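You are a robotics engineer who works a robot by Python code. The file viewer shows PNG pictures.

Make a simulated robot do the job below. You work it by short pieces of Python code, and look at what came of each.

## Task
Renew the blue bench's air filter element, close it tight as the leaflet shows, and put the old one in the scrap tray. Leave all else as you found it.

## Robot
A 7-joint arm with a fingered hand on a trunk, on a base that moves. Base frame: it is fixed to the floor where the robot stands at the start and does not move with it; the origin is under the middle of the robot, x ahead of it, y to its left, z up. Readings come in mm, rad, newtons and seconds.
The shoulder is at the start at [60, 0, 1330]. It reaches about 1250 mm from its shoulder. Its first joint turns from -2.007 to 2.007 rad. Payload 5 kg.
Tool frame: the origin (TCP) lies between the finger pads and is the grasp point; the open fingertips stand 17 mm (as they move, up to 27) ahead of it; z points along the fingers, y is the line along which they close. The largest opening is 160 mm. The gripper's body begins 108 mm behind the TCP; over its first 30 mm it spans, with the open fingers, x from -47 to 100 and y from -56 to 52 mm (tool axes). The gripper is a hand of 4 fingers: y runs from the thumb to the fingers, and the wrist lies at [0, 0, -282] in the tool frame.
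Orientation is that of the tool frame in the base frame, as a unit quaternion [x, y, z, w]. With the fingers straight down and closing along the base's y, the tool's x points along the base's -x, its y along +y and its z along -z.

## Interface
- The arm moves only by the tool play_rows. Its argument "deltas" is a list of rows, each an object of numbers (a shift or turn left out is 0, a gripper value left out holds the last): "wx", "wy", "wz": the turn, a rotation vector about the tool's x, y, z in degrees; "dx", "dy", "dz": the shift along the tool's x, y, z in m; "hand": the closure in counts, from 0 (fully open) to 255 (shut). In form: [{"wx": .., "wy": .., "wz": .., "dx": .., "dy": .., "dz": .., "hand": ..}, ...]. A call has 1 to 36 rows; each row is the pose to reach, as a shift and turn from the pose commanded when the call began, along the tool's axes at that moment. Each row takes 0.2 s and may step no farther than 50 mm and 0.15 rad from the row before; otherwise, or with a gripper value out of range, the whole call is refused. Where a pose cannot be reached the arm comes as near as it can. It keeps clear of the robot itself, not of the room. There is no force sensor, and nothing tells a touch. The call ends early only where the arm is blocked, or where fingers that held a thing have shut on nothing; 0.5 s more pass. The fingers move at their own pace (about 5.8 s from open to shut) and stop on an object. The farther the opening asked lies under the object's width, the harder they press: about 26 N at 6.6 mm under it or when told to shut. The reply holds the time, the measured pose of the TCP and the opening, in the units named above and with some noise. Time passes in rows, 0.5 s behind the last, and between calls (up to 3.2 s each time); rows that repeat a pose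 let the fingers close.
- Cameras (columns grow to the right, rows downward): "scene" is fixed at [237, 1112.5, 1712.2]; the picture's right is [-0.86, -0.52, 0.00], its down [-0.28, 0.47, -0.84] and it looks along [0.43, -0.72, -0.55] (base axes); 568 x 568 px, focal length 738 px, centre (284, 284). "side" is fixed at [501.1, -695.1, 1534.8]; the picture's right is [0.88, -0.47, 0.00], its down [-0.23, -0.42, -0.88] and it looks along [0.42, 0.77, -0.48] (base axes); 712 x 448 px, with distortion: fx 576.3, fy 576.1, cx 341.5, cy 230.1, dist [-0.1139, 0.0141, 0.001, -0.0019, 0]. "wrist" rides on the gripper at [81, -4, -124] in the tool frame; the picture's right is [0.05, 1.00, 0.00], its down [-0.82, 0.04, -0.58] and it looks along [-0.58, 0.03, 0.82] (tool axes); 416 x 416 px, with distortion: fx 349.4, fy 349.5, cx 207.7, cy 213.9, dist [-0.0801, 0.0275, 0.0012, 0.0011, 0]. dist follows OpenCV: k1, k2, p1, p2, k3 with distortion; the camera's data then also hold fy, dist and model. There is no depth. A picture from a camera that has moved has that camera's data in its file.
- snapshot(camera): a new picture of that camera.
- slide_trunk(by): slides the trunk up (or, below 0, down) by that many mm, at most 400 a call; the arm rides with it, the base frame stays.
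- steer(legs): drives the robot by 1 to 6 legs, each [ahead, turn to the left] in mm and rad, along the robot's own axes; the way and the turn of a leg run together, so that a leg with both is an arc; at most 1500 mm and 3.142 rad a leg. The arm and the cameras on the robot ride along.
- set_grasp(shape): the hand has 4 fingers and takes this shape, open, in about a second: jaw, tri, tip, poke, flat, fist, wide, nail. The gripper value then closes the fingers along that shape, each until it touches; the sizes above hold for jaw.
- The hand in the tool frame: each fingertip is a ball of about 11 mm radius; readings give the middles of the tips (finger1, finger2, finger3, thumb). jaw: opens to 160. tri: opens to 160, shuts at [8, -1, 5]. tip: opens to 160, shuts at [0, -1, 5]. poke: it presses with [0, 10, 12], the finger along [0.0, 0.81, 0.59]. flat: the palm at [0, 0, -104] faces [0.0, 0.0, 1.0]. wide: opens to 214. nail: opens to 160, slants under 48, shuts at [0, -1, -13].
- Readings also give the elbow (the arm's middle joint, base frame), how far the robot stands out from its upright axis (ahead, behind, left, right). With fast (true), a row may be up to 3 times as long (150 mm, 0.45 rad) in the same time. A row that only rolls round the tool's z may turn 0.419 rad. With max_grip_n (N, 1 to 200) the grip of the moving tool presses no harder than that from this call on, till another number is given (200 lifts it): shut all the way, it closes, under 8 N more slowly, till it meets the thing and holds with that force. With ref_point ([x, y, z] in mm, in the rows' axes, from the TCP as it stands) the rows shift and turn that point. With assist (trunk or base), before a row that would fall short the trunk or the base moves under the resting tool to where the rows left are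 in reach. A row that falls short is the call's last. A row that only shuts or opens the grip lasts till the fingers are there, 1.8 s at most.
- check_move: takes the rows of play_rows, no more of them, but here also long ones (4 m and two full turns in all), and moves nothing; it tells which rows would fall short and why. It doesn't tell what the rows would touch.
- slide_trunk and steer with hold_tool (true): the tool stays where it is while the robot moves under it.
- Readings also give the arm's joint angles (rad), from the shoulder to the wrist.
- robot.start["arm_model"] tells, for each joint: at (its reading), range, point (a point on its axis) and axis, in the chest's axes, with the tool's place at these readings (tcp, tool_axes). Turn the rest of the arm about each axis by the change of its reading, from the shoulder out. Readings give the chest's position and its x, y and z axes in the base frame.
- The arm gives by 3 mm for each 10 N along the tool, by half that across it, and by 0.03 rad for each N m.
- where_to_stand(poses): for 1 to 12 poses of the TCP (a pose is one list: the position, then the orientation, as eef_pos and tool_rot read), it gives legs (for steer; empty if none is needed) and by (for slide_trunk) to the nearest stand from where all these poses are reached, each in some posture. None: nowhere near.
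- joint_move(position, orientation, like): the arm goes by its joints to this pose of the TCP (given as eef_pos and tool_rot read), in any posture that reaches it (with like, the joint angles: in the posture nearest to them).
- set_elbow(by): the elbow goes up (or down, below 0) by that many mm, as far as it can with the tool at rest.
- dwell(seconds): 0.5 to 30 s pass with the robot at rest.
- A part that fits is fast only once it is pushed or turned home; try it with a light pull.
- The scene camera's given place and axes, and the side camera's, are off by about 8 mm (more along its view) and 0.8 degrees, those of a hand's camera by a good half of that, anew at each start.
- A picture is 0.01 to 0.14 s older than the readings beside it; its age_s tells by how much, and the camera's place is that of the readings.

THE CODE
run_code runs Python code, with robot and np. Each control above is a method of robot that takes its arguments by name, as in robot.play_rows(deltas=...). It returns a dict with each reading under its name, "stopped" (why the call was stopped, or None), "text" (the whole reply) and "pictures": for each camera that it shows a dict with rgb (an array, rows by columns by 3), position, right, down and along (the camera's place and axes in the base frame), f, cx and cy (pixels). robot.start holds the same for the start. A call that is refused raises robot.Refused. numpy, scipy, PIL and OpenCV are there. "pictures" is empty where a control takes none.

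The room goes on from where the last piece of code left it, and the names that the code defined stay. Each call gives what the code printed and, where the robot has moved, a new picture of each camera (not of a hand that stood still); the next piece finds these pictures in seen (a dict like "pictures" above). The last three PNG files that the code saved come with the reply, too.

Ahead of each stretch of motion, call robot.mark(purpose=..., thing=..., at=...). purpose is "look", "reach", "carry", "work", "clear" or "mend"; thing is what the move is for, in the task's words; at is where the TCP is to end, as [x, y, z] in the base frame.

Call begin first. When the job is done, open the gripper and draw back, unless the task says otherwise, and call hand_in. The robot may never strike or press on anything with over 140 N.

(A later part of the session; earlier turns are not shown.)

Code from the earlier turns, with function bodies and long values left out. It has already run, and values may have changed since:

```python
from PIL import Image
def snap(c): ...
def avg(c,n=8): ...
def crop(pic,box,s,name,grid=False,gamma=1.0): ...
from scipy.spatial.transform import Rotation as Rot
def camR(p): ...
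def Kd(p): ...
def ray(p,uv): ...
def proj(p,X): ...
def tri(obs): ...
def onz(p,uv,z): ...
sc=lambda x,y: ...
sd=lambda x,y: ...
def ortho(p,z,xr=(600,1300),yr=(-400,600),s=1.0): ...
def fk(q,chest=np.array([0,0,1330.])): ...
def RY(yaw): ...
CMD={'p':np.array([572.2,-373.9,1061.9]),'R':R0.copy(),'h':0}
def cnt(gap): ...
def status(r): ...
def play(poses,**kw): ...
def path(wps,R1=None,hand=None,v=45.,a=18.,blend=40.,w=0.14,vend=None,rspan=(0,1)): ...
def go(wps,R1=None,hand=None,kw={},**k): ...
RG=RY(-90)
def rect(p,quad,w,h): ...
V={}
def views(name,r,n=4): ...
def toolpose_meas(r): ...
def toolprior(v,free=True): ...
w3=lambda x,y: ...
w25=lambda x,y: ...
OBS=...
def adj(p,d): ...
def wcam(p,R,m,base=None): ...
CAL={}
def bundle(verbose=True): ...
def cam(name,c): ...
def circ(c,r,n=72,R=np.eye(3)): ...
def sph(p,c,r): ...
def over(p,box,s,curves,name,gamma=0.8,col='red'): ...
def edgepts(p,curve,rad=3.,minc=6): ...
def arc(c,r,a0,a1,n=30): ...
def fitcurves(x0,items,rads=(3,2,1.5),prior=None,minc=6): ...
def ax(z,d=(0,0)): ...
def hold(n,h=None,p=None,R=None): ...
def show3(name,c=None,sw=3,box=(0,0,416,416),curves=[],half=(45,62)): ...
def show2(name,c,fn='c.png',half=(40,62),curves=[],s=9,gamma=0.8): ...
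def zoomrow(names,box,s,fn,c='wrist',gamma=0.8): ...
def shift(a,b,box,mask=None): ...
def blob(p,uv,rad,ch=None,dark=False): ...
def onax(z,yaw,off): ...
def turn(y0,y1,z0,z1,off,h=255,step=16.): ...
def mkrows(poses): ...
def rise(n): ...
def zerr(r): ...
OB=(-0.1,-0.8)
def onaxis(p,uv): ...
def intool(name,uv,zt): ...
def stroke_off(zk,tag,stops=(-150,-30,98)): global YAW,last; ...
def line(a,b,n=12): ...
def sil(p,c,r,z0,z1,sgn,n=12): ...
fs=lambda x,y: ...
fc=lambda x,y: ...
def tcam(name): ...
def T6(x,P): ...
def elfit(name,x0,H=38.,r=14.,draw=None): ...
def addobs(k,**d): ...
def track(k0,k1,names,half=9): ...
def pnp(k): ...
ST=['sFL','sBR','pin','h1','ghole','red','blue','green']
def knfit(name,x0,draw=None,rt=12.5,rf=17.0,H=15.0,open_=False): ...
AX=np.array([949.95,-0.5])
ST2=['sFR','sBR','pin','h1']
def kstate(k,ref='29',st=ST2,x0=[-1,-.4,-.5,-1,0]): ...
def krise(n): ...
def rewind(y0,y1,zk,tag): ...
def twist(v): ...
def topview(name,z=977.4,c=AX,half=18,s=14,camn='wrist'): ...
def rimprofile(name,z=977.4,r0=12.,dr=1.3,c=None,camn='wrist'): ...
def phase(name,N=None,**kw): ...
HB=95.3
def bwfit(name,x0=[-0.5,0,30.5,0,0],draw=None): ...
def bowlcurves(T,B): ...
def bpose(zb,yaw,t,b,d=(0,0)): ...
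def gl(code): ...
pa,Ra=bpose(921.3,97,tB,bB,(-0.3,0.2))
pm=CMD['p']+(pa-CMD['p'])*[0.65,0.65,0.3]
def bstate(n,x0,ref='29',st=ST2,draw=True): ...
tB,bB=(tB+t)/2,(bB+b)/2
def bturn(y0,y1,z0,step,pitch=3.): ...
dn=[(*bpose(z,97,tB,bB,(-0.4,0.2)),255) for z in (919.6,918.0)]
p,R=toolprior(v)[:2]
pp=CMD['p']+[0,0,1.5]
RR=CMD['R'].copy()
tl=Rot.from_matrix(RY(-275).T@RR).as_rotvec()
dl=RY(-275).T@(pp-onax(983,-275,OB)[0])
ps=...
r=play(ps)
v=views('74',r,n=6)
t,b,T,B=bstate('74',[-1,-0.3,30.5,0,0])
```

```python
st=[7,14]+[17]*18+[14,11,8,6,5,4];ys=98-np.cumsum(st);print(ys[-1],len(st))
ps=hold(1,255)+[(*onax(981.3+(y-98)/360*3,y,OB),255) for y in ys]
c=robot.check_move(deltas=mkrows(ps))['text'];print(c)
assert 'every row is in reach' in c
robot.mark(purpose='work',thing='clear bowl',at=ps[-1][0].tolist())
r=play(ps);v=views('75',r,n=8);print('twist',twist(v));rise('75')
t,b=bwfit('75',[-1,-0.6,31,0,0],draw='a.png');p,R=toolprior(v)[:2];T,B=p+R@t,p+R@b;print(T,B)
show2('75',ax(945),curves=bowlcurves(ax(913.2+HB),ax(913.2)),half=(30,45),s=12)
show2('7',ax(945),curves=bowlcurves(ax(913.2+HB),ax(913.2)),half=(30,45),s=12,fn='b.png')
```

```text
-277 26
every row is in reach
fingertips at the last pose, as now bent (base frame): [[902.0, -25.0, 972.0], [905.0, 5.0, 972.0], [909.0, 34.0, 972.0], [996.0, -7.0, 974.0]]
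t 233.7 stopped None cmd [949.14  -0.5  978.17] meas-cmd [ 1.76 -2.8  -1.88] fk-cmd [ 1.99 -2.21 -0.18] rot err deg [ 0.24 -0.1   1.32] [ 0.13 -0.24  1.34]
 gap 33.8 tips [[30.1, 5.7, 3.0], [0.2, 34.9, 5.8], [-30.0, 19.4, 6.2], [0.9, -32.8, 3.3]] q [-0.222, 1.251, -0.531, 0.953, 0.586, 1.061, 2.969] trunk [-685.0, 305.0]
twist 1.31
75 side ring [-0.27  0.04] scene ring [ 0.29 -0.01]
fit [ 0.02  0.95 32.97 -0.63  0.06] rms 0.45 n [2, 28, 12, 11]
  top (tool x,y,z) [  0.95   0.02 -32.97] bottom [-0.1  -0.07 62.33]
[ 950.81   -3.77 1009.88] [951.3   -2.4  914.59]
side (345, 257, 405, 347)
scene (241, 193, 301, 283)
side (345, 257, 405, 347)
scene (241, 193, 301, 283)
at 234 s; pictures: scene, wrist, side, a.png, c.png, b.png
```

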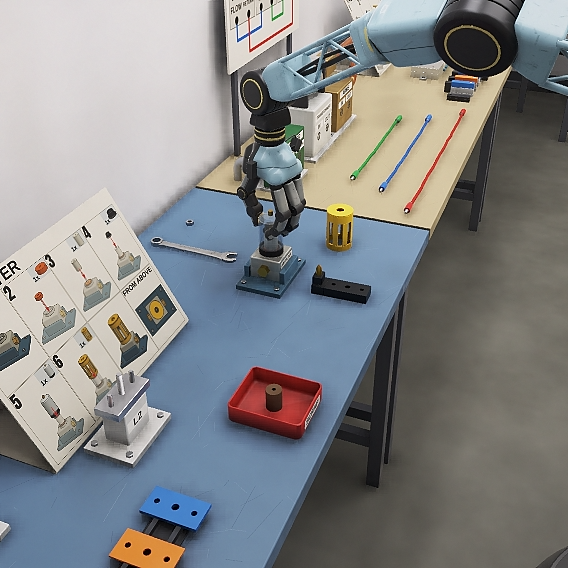

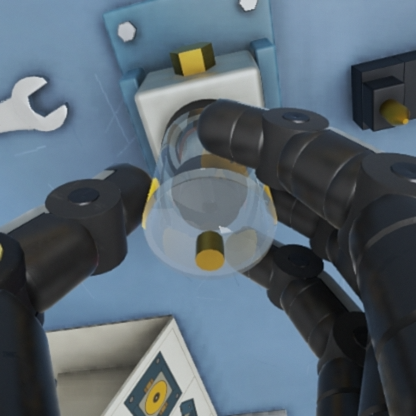

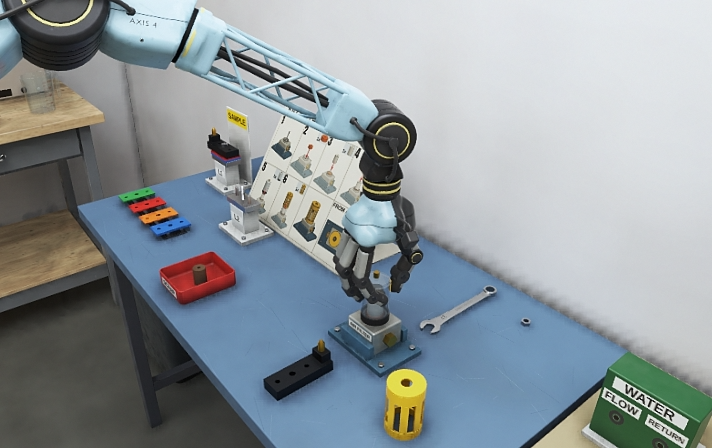

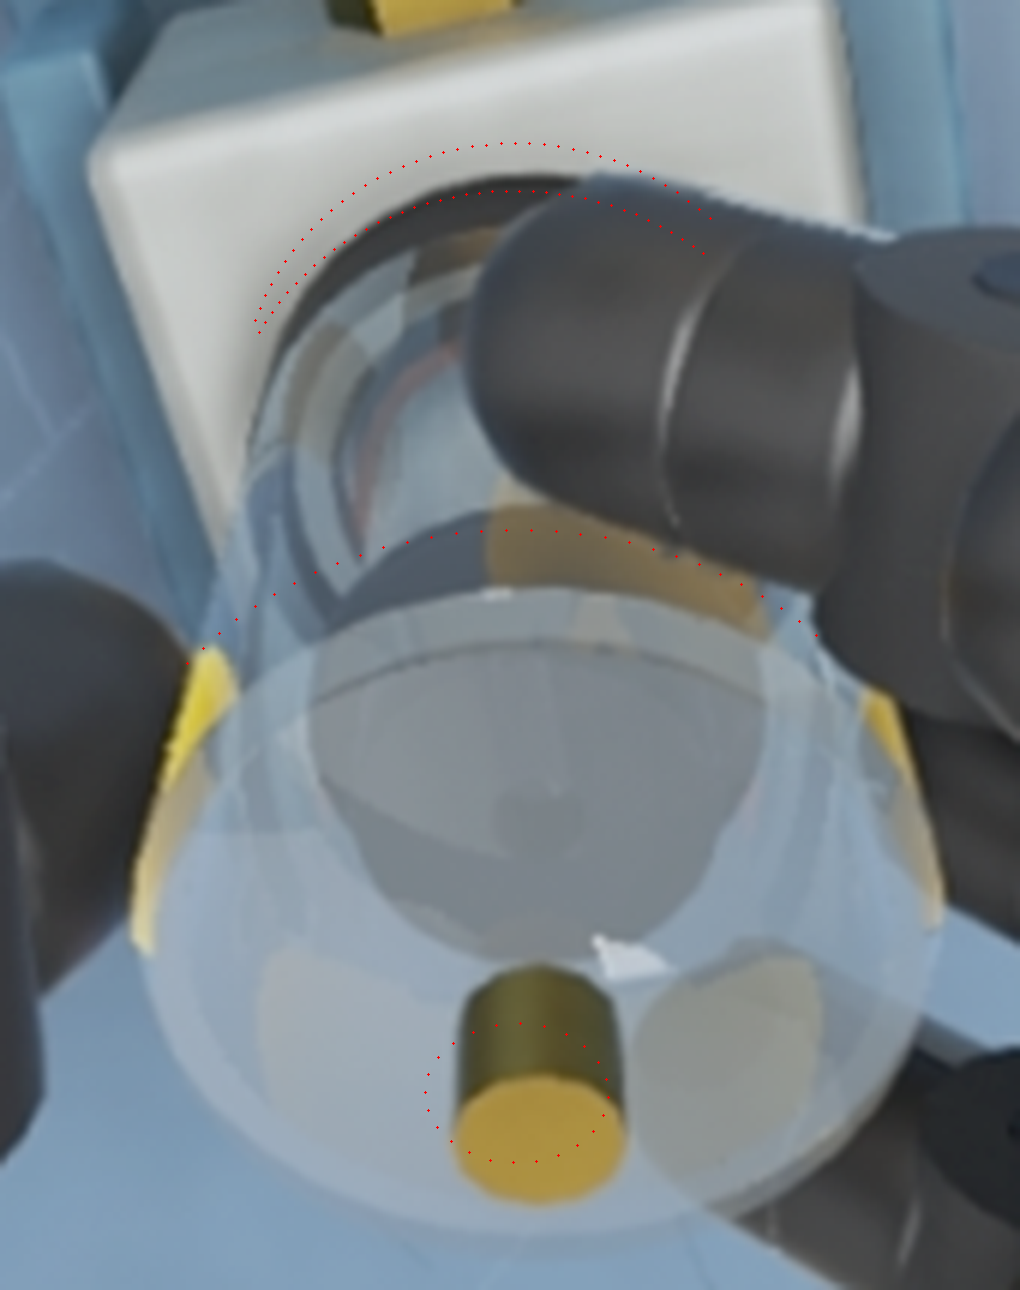

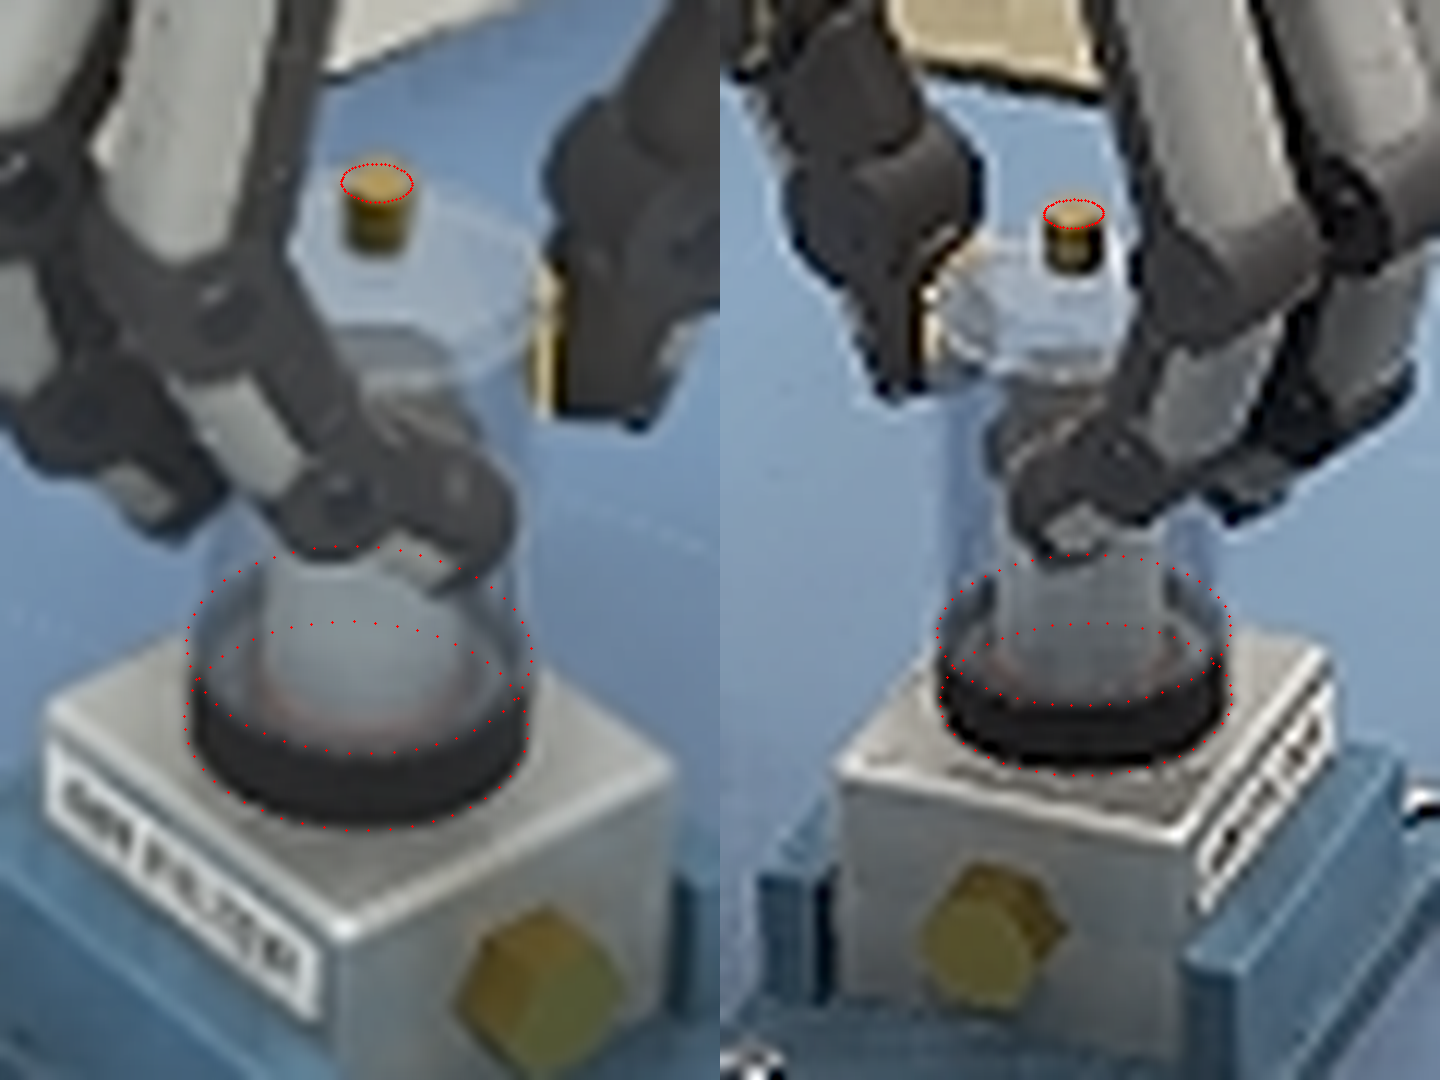

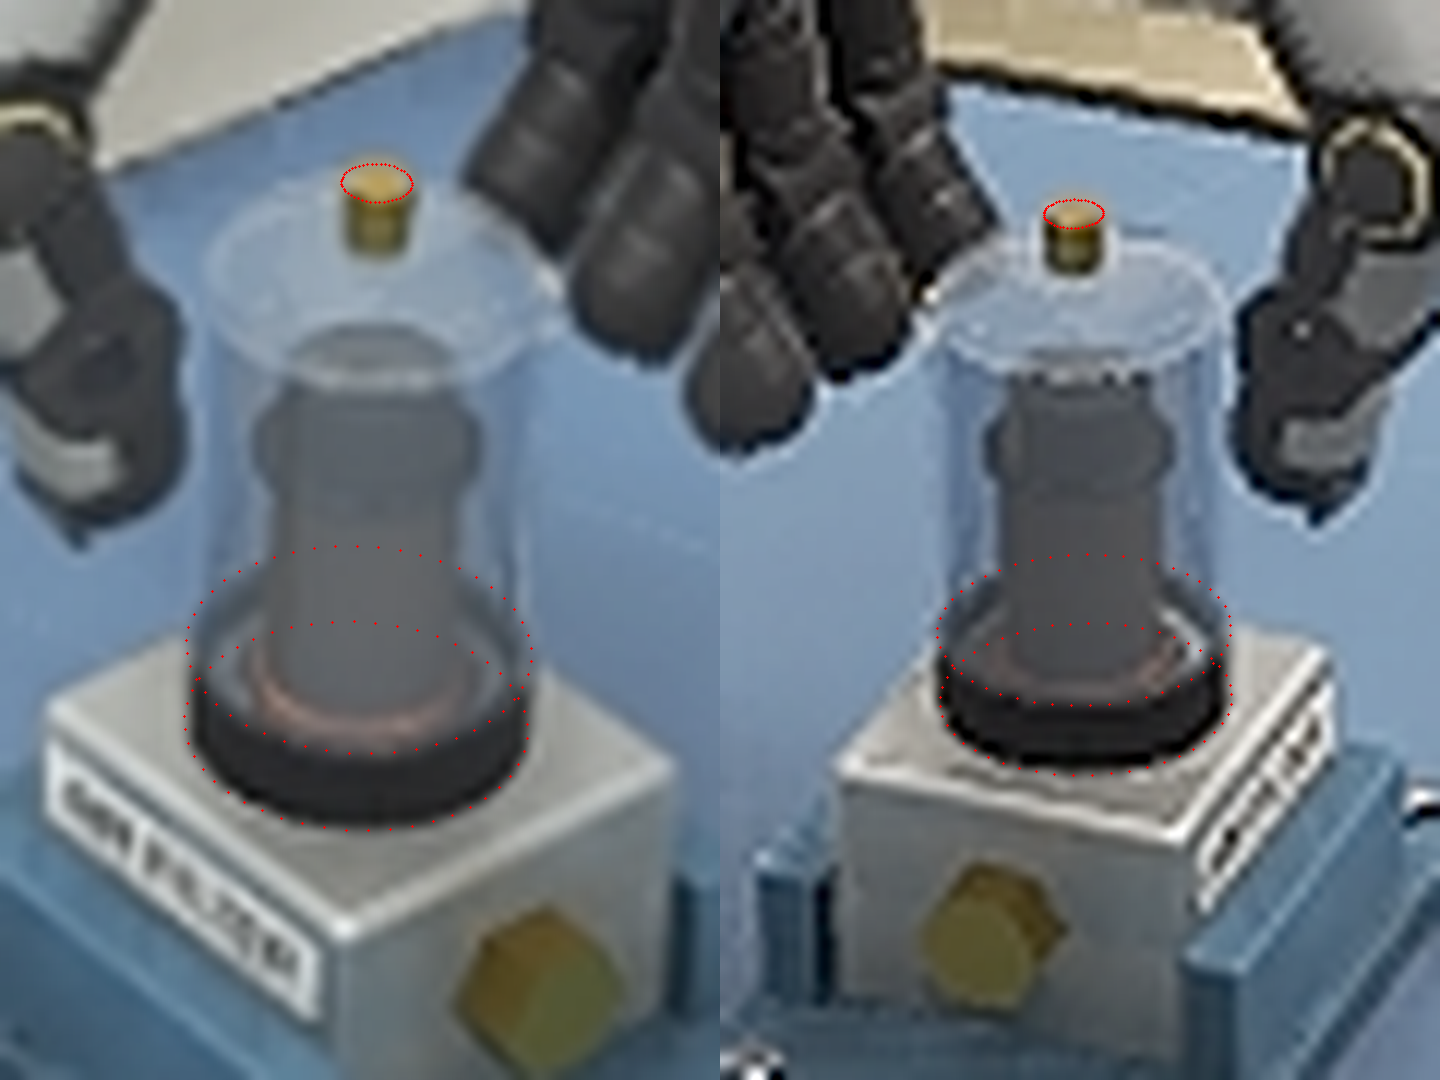

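```python
t,b=bwfit('75',[1.3,-3.5,31.5,0,0])
def dphase(n,x0):
    t,b=bwfit(n,x0);p,R=(CAL['T'][n] if n in CAL['C'] else toolprior(V[n])[:2]);T=p+R@t
    th,res,ok,S=rimprofile(n,z=T[2],r0=4.9,dr=0.9,c=T[:2]);w=ok*1.
    F={k:(res*w*np.exp(1j*k*th)).sum()/w.sum()*2 for k in (10,12,14,16)};print('   ',n,{k:round(float(abs(x)),3) for k,x in F.items()},'phase',round(np.degrees(np.angle(F[12]))/12,1))
for n,x0 in [('8',[-2,0,32,0,0]),('10',[-1,0,30,0,0]),('72',[-1.9,-.6,29,0,2.5]),('73',[-1.9,-.6,29,0,2.5]),('74',[-.4,-1,31,0,0]),('75',[1.3,-3.5,31.5,0,0])]: dphase(n,x0)
print(CAL['X']['ghole'],OBS['ghole'])
ims=[np.array(crop(V[n]['wrist'],(88,70,328,330),2.5,None)) for n in ['2','3','4','5','6','75']]
Image.fromarray(np.vstack([np.hstack(ims[:3]),np.hstack(ims[3:])])).save('a.png')
for n in ['3','5','6']: print(V[n]['r']['fingertips'])
```

```text
fit [ 1.5  -3.05 32.26  0.27 -0.17] rms 0.29 n [23, 30, 26, 30]
  top (tool x,y,z) [ -3.05   1.5  -32.26] bottom [-2.6   1.78 63.04]
fit [-2.01 -0.11 32.42  0.04 -0.08] rms 0.2 n [24, 36, 32, 27]
  top (tool x,y,z) [ -0.11  -2.01 -32.42] bottom [-0.04 -1.88 62.88]
    8 {10: 0.018, 12: 0.057, 14: 0.011, 16: 0.001} phase 9.0
fit [-1.8  -0.14 31.54  0.17  0.22] rms 0.26 n [24, 37, 33, 26]
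  top (tool x,y,z) [ -0.14  -1.8  -31.54] bottom [ 0.14 -2.16 63.76]
    10 {10: 0.046, 12: 0.029, 14: 0.015, 16: 0.008} phase -3.1
fit [-1.7  -0.88 28.67  0.1   2.67] rms 0.23 n [23, 37, 35, 28]
  top (tool x,y,z) [ -0.88  -1.7  -28.67] bottom [-0.71 -6.14 66.53]
    72 {10: 0.019, 12: 0.042, 14: 0.005, 16: 0.001} phase -6.8
fit [-1.93 -0.82 29.19  0.01  2.53] rms 0.25 n [23, 37, 36, 29]
  top (tool x,y,z) [ -0.82  -1.93 -29.19] bottom [-0.8  -6.14 66.02]
    73 {10: 0.016, 12: 0.045, 14: 0.009, 16: 0.022} phase 12.7
fit [-0.42 -0.99 31.36 -0.09 -0.02] rms 0.27 n [23, 40, 40, 29]
  top (tool x,y,z) [ -0.99  -0.42 -31.36] bottom [-1.13 -0.38 63.94]
    74 {10: 0.044, 12: 0.035, 14: 0.041, 16: 0.009} phase -14.7
fit [ 1.5  -3.05 32.26  0.27 -0.17] rms 0.29 n [23, 30, 26, 30]
  top (tool x,y,z) [ -3.05   1.5  -32.26] bottom [-2.6   1.78 63.04]
    75 {10: 0.04, 12: 0.034, 14: 0.034, 16: 0.002} phase -7.2
[ 888.58 -186.38  943.1 ] {'42': (115.66666666666667, 395.0), '44': (129.66666666666666, 332.3333333333333), '49': (129.0, 334.6666666666667), '32': (120.66666666666667, 366.6666666666667), '7': (120.66666666666667, 364.6666666666667), '8': (119.0, 370.0), '9': (119.33333333333333, 368.6666666666667), '50': (np.float64(126.68507220140285), np.float64(339.31776107597034))}
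[[29.7, 20.9, 6.1], [-0.2, 36.2, 6.1], [-30.0, 19.6, 5.4], [-0.2, -40.0, 2.7]]
[[29.7, 20.9, 6.1], [0.0, 35.1, 5.7], [-30.2, 18.9, 5.8], [-0.2, -40.0, 2.7]]
[[29.6, 47.8, 5.5], [-0.8, 48.8, 6.8], [-30.0, 47.9, 6.2], [0.7, -54.8, 4.0]]
at 234 s; pictures: a.png
```

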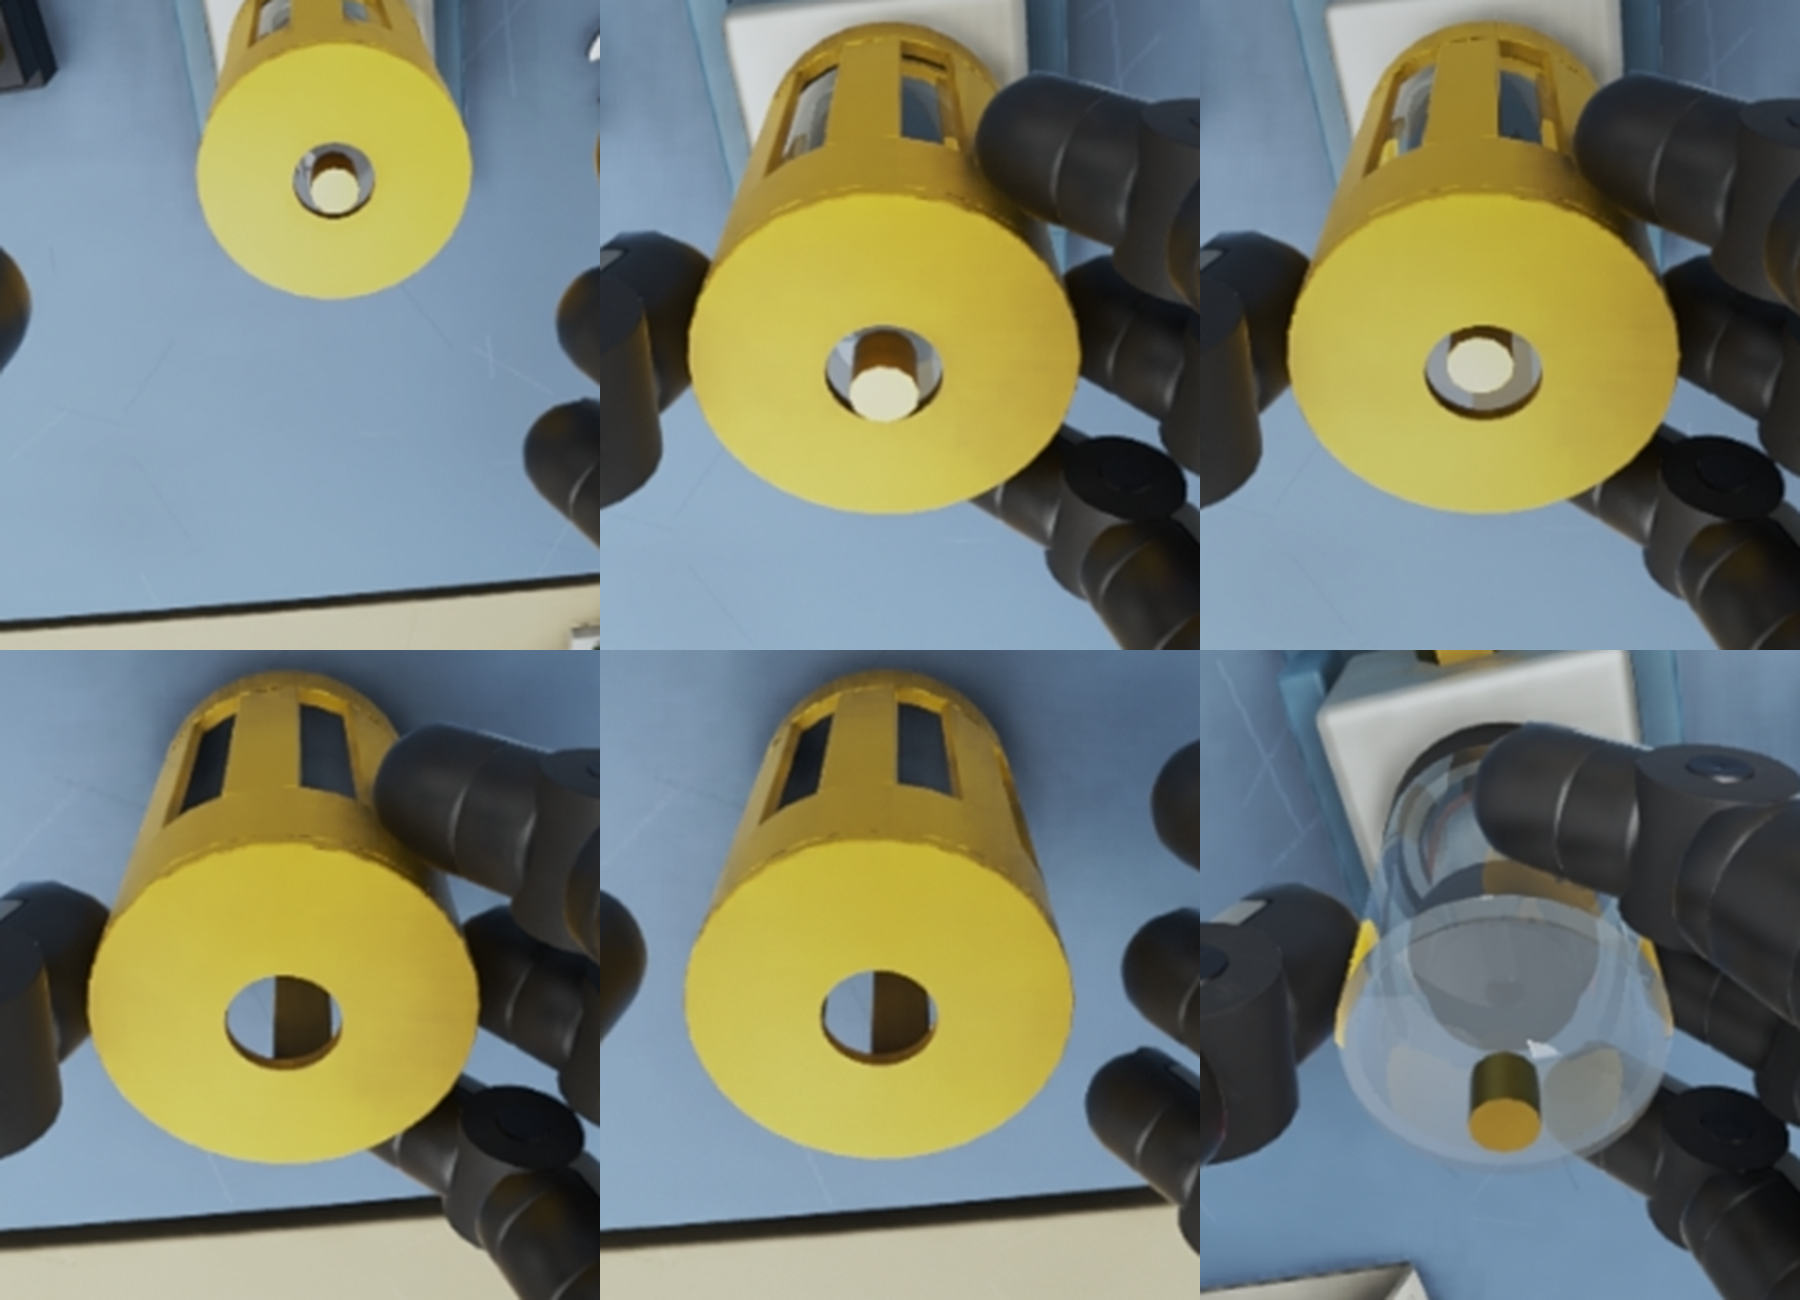

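```python
robot.mark(purpose='clear',thing='clear bowl',at=[949.1,-0.5,1045.])
r=play(hold(1,cnt(80)));assert r['finger_gap']>62
v=views('76',r);rise('76');dphase('76',[-.4,-.3,31,0,0])
pg=np.array([889.4,-189.2,929.5])
ps=path([[CMD['p'][0],CMD['p'][1],1058],[pg[0],pg[1],1040],pg],None,cnt(80),v=15,a=8,blend=[30,70],vend=5)
n=len(ps);w_=np.ones(n);w_[0]=0.5;w_[-3:]=[0.5,0,0];fr=np.cumsum(w_)/w_.sum();print(n,np.radians(187/w_.sum()))
assert np.radians(187/w_.sum())<0.149
ps=[(p_,RY(-277+187*u),h_) for (p_,_,h_),u in zip(ps,fr)]
print(np.array([[np.linalg.norm(p_[:2]-AX[:2]),np.linalg.norm(p_[:2]-pg[:2]),p_[2]-18] for p_,_,_ in ps]).round(0).T)
c=robot.check_move(deltas=mkrows(ps))['text'];print(c);assert 'every row is in reach' in c
robot.mark(purpose='reach',thing='yellow guard',at=pg.tolist())
r=play(ps);v=views('77',r);show3('77',[pg[0],pg[1],900]);rise('77')
```

```text
t 235.6 stopped None cmd [949.14  -0.5  978.17] meas-cmd [-0.04 -0.4  -0.77] fk-cmd [ 0.54  0.37 -0.53] rot err deg [ 0.24 -0.1   0.11] [ 0.17 -0.13  0.11]
 gap 82.0 tips [[29.2, 50.3, 6.4], [-0.3, 54.8, 5.9], [-30.1, 49.7, 6.1], [0.4, -54.0, 3.1]] q [-0.227, 1.25, -0.534, 0.958, 0.59, 1.061, 2.99] trunk [-685.0, 305.0]
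76 side ring [-0.21  0.03] scene ring [ 0.16 -0.01]
fit [-0.13 -1.15 31.48  0.3  -0.17] rms 0.22 n [22, 40, 40, 29]
  top (tool x,y,z) [ -1.15  -0.13 -31.48] bottom [-0.66  0.14 63.82]
    76 {10: 0.024, 12: 0.024, 14: 0.033, 16: 0.018} phase -6.0
26 0.14190285657519114
[[   1.    1.    1.    1.    2.   10.   24.   39.   54.   69.   83.   98.  113.  128.  143.  157.  170.  181.  190.  195.  198.  198.  198.  198.
   198.  198.]
 [ 198.  198.  198.  198.  197.  188.  174.  159.  145.  130.  115.  100.   85.   70.   56.   41.   28.   17.    9.    3.    1.    0.    0.    0.
     0.    0.]
 [ 965.  977.  992. 1007. 1021. 1033. 1037. 1036. 1035. 1034. 1032. 1031. 1030. 1028. 1026. 1022. 1015. 1005.  993.  979.  965.  950.  935.  922.
   914.  912.]]
every row is in reach
fingertips at the last pose, as now bent (base frame): [[940.0, -160.0, 923.0], [945.0, -190.0, 923.0], [940.0, -220.0, 923.0], [836.0, -190.0, 925.0]]
t 241.3 stopped None cmd [ 889.4 -189.2  929.5] meas-cmd [ 0.9  0.7 -0.4] fk-cmd [-0.15  0.21 -0.85] rot err deg [ 0.24 -0.08 -0.  ] [ 0.27 -0.14 -0.  ]
 gap 79.6 tips [[29.2, 50.3, 6.4], [-0.2, 52.0, 6.7], [-30.1, 49.7, 6.1], [0.1, -52.3, 4.5]] q [0.288, 1.176, 0.12, 1.124, -0.141, 0.848, -0.148] trunk [-685.0, 305.0]
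side (np.int64(361), np.int64(340), np.int64(451), np.int64(464))
scene (np.int64(294), np.int64(163), np.int64(384), np.int64(287))
77 side ring [-1.69 -0.65] scene ring [ 0.18 -0.06]
at 241 s; pictures: scene, wrist, side, a.png, b.png
```

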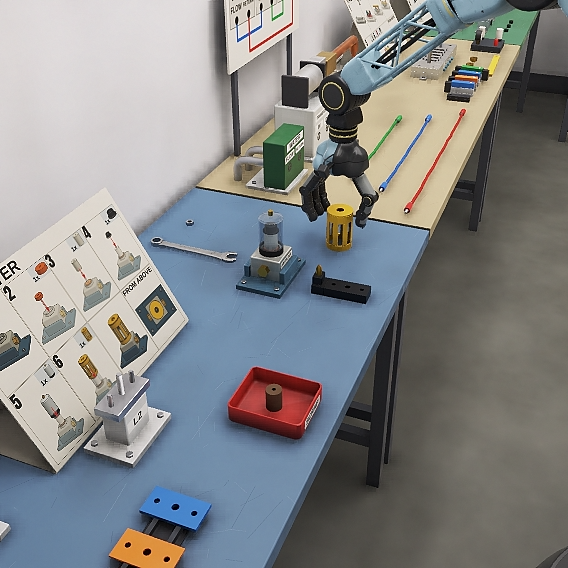

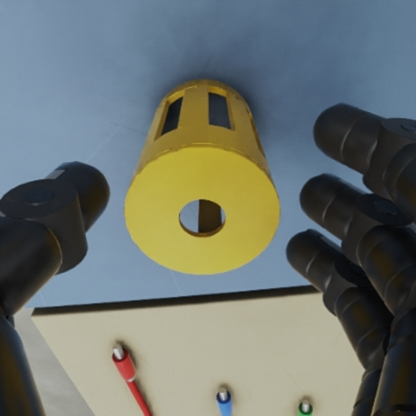

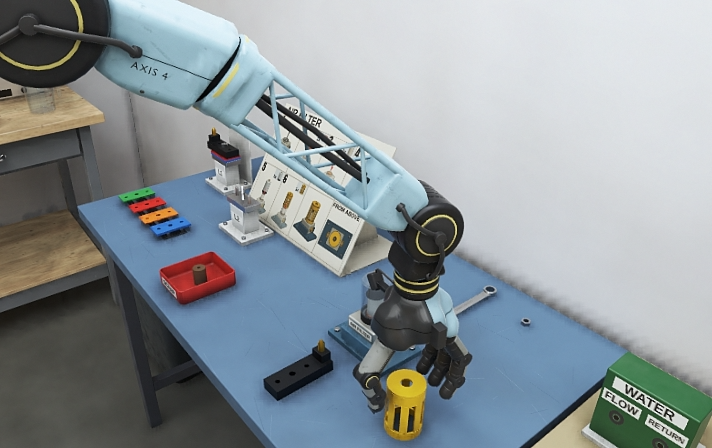

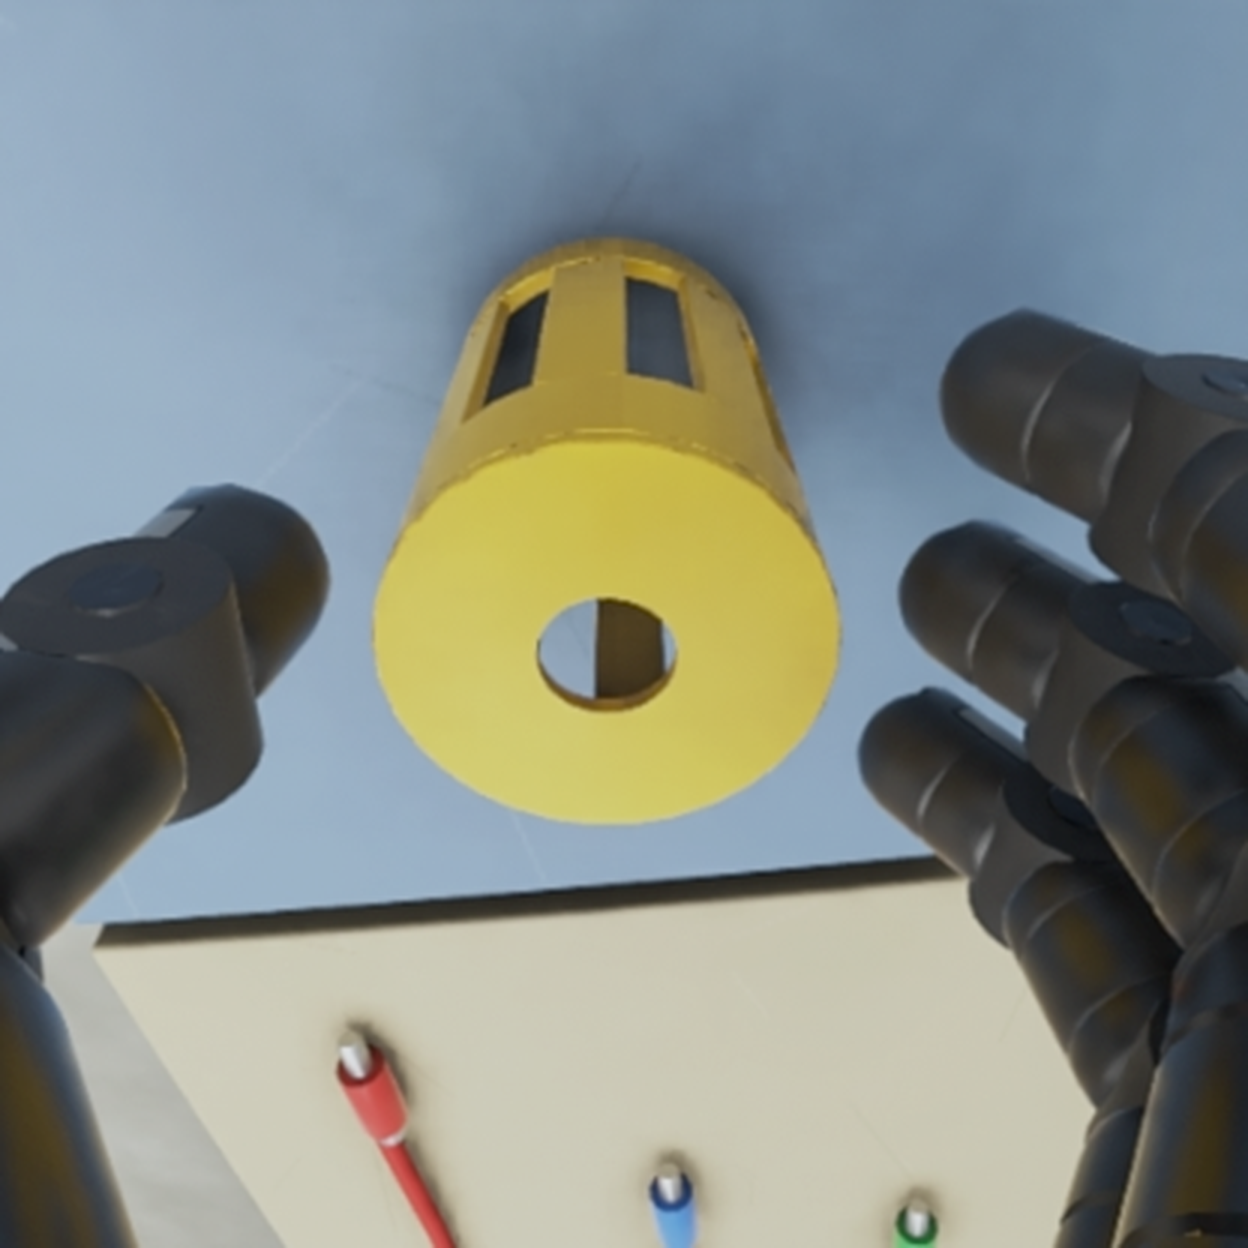

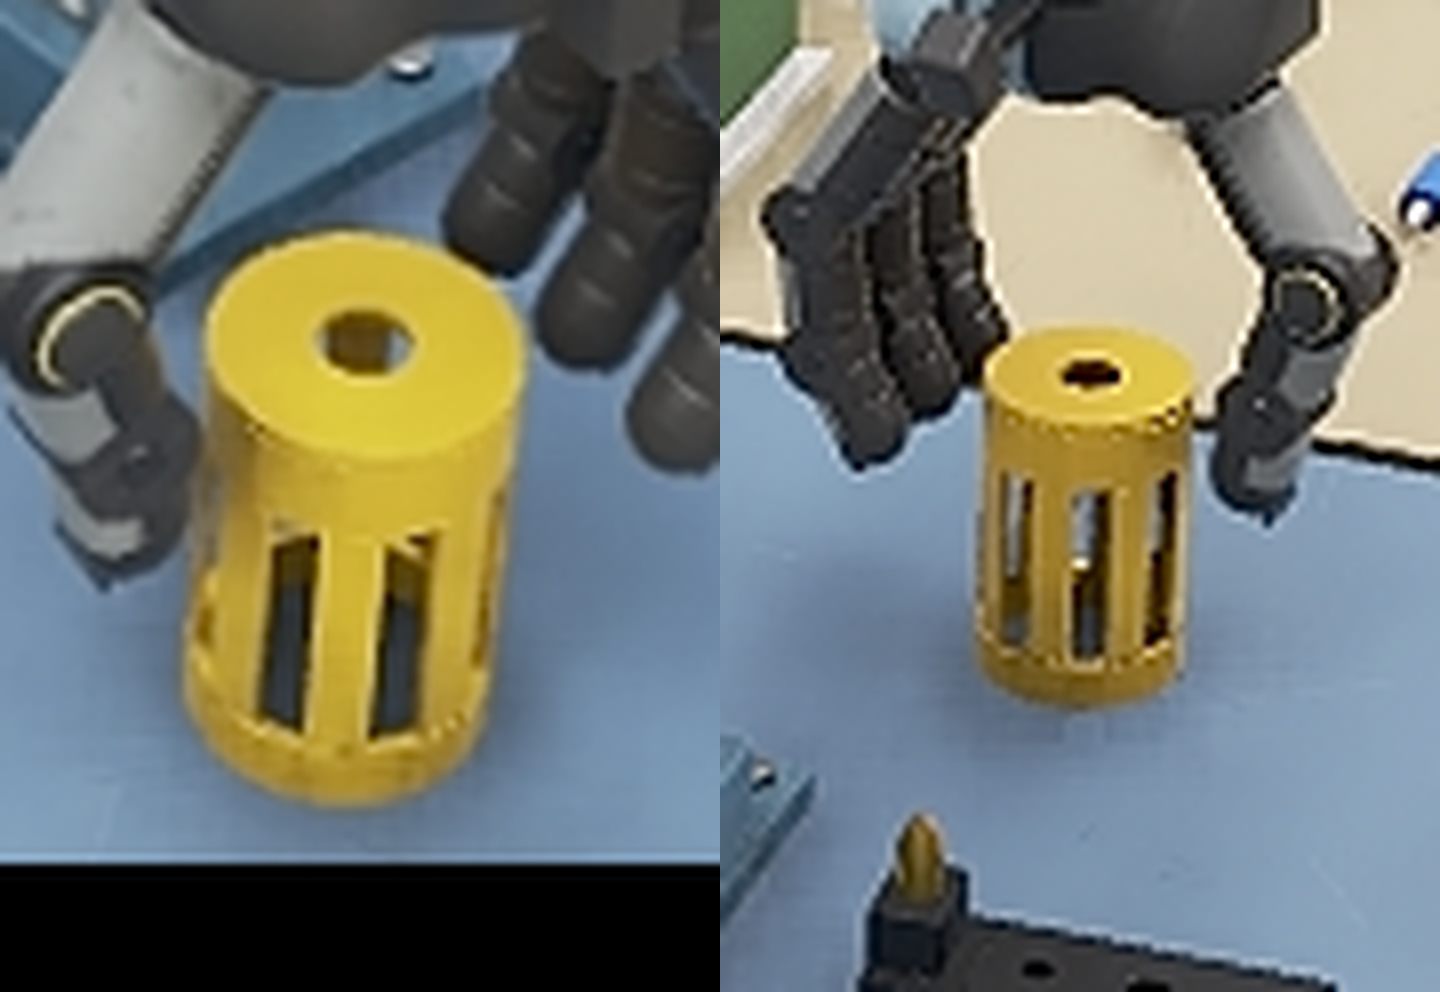

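```python
r=play(hold(3,255));v=views('78',r)
HG=90.8
def gdfit(name,x0=[-1.5,0,13.3,0,0],draw=None,rg=30.0):
    q=tcam(name)
    it=[(q,lambda x:T6(x,arc([0,0,0],9,10,170,16))),(q,lambda x:T6(x,arc([0,0,0],rg,165,375,50))),(q,lambda x:T6(x,arc([0,0,-HG],rg,40,150,40)))]
    x=fitcurves(x0,it,rads=(5,3,1.5),minc=4,prior=[5,5,5,3,3])
    b=T6(x,np.array([[0,0,-HG]]))[0];print('  top (tool x,y,z)',RG.T@x[:3],'bottom',RG.T@b)
    if draw: over(q,(110,60,300,290),5.5,[f(x) for _,f in it],draw)
    return RG.T@x[:3],RG.T@b
for n in ['3','4','5','6','77']:
    t,b=gdfit(n);p,R=(CAL['T'][n] if n in CAL['C'] else toolprior(V[n])[:2]);print(n,p+R@t,p+R@b)
tG,bG=gdfit('78',draw='a.png')
```

```text
t 244.7 stopped None cmd [ 889.4 -189.2  929.5] meas-cmd [ 1.2  0.8 -0.1] fk-cmd [ 0.91 -0.14 -0.11] rot err deg [ 0.32 -0.16 -0.  ] [ 0.24 -0.25 -0.02]
 gap 42.8 tips [[29.7, 22.2, 6.7], [0.2, 35.7, 6.2], [-30.1, 21.1, 6.0], [0.5, -38.6, 4.1]] q [0.288, 1.176, 0.12, 1.122, -0.141, 0.848, -0.148] trunk [-685.0, 305.0]
fit [-1.6  -1.83 11.01  0.38 -0.11] rms 0.19 n [15, 50, 40]
  top (tool x,y,z) [ -1.83  -1.6  -11.01] bottom [-1.22 -1.42 79.79]
3 [ 950.09   -2.64 1001.95] [950.23  -2.13 911.15]
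fit [-1.68 -1.91 10.89  0.56  0.16] rms 0.21 n [16, 50, 40]
  top (tool x,y,z) [ -1.91  -1.68 -10.89] bottom [-1.03 -1.93 79.9 ]
4 [ 950.59   -3.5  1007.89] [950.31  -2.67 917.1 ]
fit [-1.67 -1.88 10.94  0.59  0.16] rms 0.17 n [15, 50, 40]
  top (tool x,y,z) [ -1.88  -1.67 -10.94] bottom [-0.95 -1.93 79.86]
5 [ 888.61 -191.96  940.64] [ 888.16 -191.14  849.85]
fit [-2.43 -1.81  9.72  0.45 -0.16] rms 0.18 n [15, 50, 40]
  top (tool x,y,z) [-1.81 -2.43 -9.72] bottom [-1.1  -2.18 81.08]
6 [ 888.24 -191.86  939.28] [ 888.34 -191.18  848.48]
fit [-1.41 -2.02 10.22  0.17  0.08] rms 0.2 n [15, 50, 40]
  top (tool x,y,z) [ -2.02  -1.41 -10.22] bottom [-1.75 -1.54 80.58]
77 [ 888.37 -191.69  939.39] [ 888.43 -191.03  848.59]
fit [-0.51 -1.89 10.3  -0.11  0.72] rms 0.2 n [15, 50, 40]
  top (tool x,y,z) [ -1.89  -0.51 -10.3 ] bottom [-2.06 -1.65 80.49]
at 245 s; pictures: scene, wrist, side, a.png
```

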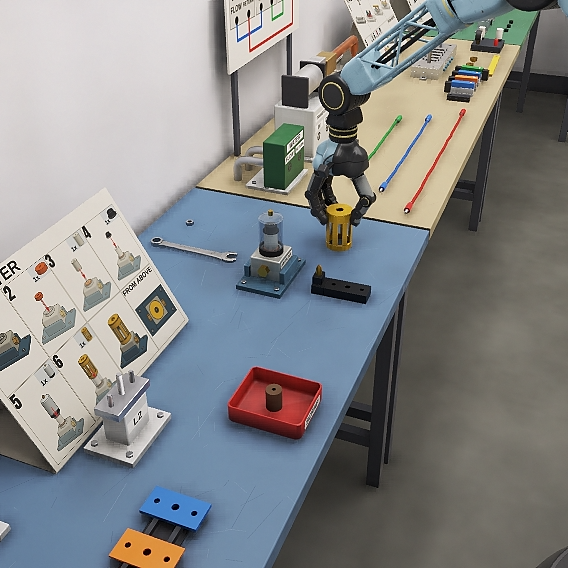

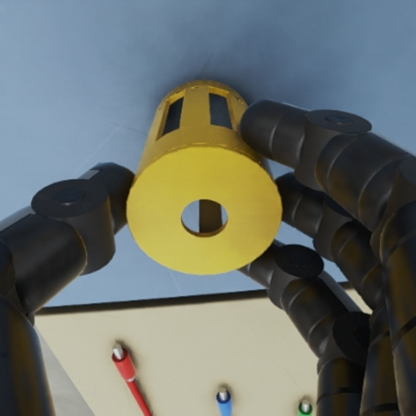

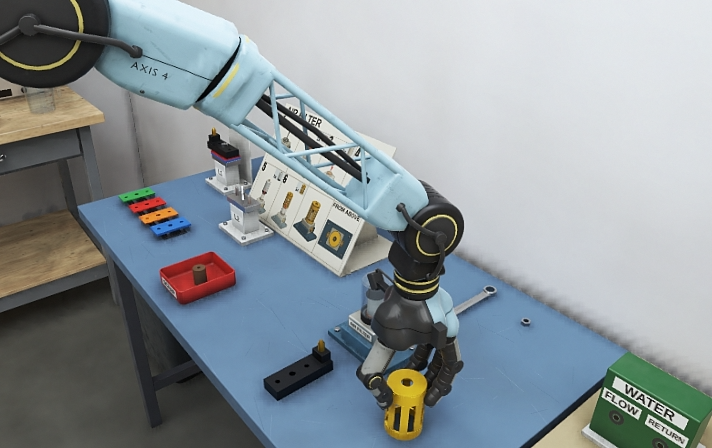

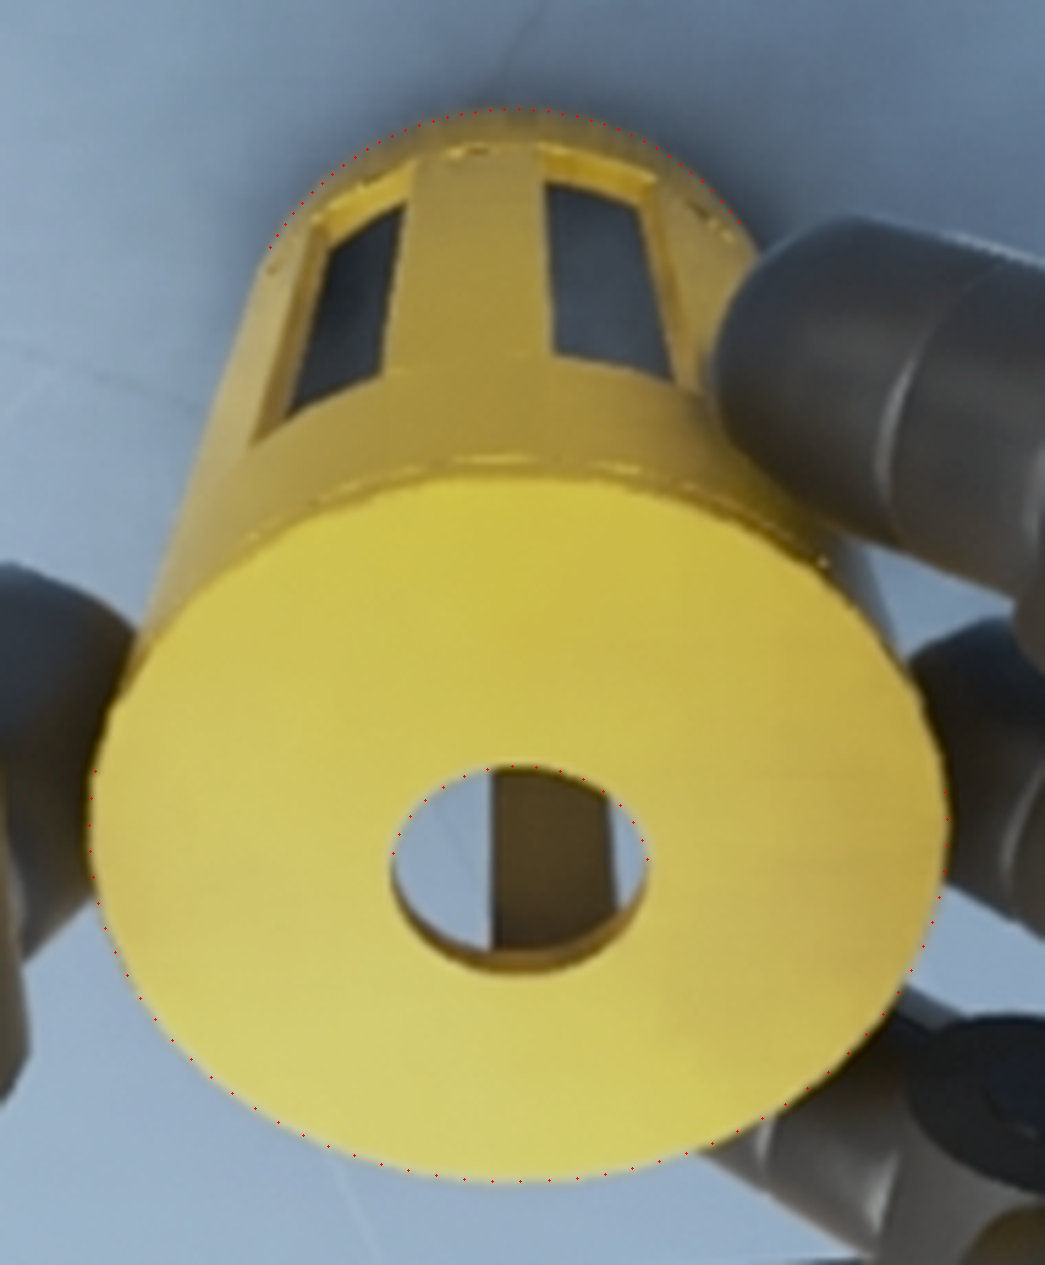

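```python
HG=90.0
for n in ['3','77']:
    t,b=gdfit(n,rg=29.4);p,R=(CAL['T'][n] if n in CAL['C'] else toolprior(V[n])[:2]);print(n,p+R@t,p+R@b)
tG,bG=gdfit('78',rg=29.4)
pt,Rt=bpose(1000,-90,tG,bG);print(pt,np.degrees(Rot.from_matrix(Rt@RG.T).as_rotvec()))
assert np.linalg.norm(pt[:2]-AX[:2])<4
ps=path([[CMD['p'][0],CMD['p'][1],1112],[pt[0],pt[1],1112],pt],Rt,255,v=36,a=10,blend=[110,28],vend=6)
print(np.array([[np.linalg.norm(p_[:2]-AX[:2]),p_[2]-bG[2]] for p_,_,_ in ps]).round(0).T)
c=robot.check_move(deltas=mkrows(ps))['text'];print(c);assert 'every row is in reach' in c
robot.mark(purpose='carry',thing='yellow guard',at=bpose(914.5,-90,tG,bG)[0].tolist())
r=play(ps);v=views('79',r,n=6)
t,b=gdfit('79',rg=29.4,draw='a.png');track('49','79',ST,half=6);p,R=pnp('79');T,B=p+R@t,p+R@b;print('top',T,'bottom',B)
show2('79',ax(1010),curves=[arc(ax(B[2]),29.4,0,360,60),arc(ax(T[2]),29.4,0,360,60)],half=(35,55),s=10)
```

```text
fit [-1.62 -0.59 12.91  0.43 -0.11] rms 0.16 n [15, 50, 40]
  top (tool x,y,z) [ -0.59  -1.62 -12.91] bottom [ 0.08 -1.45 77.09]
3 [ 950.06   -1.41 1003.85] [950.2   -0.82 913.85]
fit [-1.44 -0.82 12.12  0.23  0.09] rms 0.18 n [16, 50, 40]
  top (tool x,y,z) [ -0.82  -1.44 -12.12] bottom [-0.45 -1.58 77.88]
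77 [ 888.34 -190.49  941.3 ] [ 888.39 -189.75  851.3 ]
fit [-0.55 -0.67 12.21 -0.05  0.72] rms 0.18 n [16, 50, 40]
  top (tool x,y,z) [ -0.67  -0.55 -12.21] bottom [-0.75 -1.69 77.79]
[ 950.66    0.18 1077.8 ] [ 0.05 -0.72  0.  ]
[[ 198.  198.  198.  198.  194.  179.  153.  119.   84.   51.   24.    5.    1.    1.    1.]
 [ 857.  872.  897.  931.  967.  999. 1022. 1033. 1034. 1034. 1034. 1026. 1013. 1003. 1000.]]
every row is in reach
fingertips at the last pose, as now bent (base frame): [[973.0, 30.0, 1072.0], [987.0, 0.0, 1072.0], [972.0, -30.0, 1072.0], [912.0, 0.0, 1073.0]]
t 248.1 stopped None cmd [ 950.66    0.18 1077.8 ] meas-cmd [ 0.74 -0.38 -0.9 ] fk-cmd [ 0.88 -0.58 -0.18] rot err deg [ 0.36  0.15 -0.08] [ 0.26  0.02 -0.1 ]
 gap 42.5 tips [[29.7, 22.2, 6.7], [0.2, 35.7, 6.2], [-30.1, 21.1, 6.0], [0.5, -38.6, 4.1]] q [0.056, 1.073, 0.119, 0.976, -0.112, 1.086, 0.054] trunk [-685.0, 305.0]
fit [-0.53 -0.58 12.16 -0.35  0.76] rms 0.31 n [16, 50, 37]
  top (tool x,y,z) [ -0.58  -0.53 -12.16] bottom [-1.14 -1.73 77.83]
sFL [-0.47  0.31] 3.8; sBR [-0.72  0.83] 30.9; pin [-0.72  0.54] 8.0; h1 [-0.54  0.32] 3.1; ghole [ 9.12 -6.88] 59.2; red [-0.36  0.31] 7.2; blue [-0.34  0.65] 5.9; green [-0.07  0.6 ] 6.9; 
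79 hand [ 951.79   -0.44 1076.81] hand-cmd [ 1.13 -0.63 -0.99] 6
top [ 951.12   -1.11 1088.95] bottom [950.9   -1.04 998.95]
side (341, 216, 411, 326)
scene (235, 155, 305, 265)
at 248 s; pictures: scene, wrist, side, a.png, c.png
```

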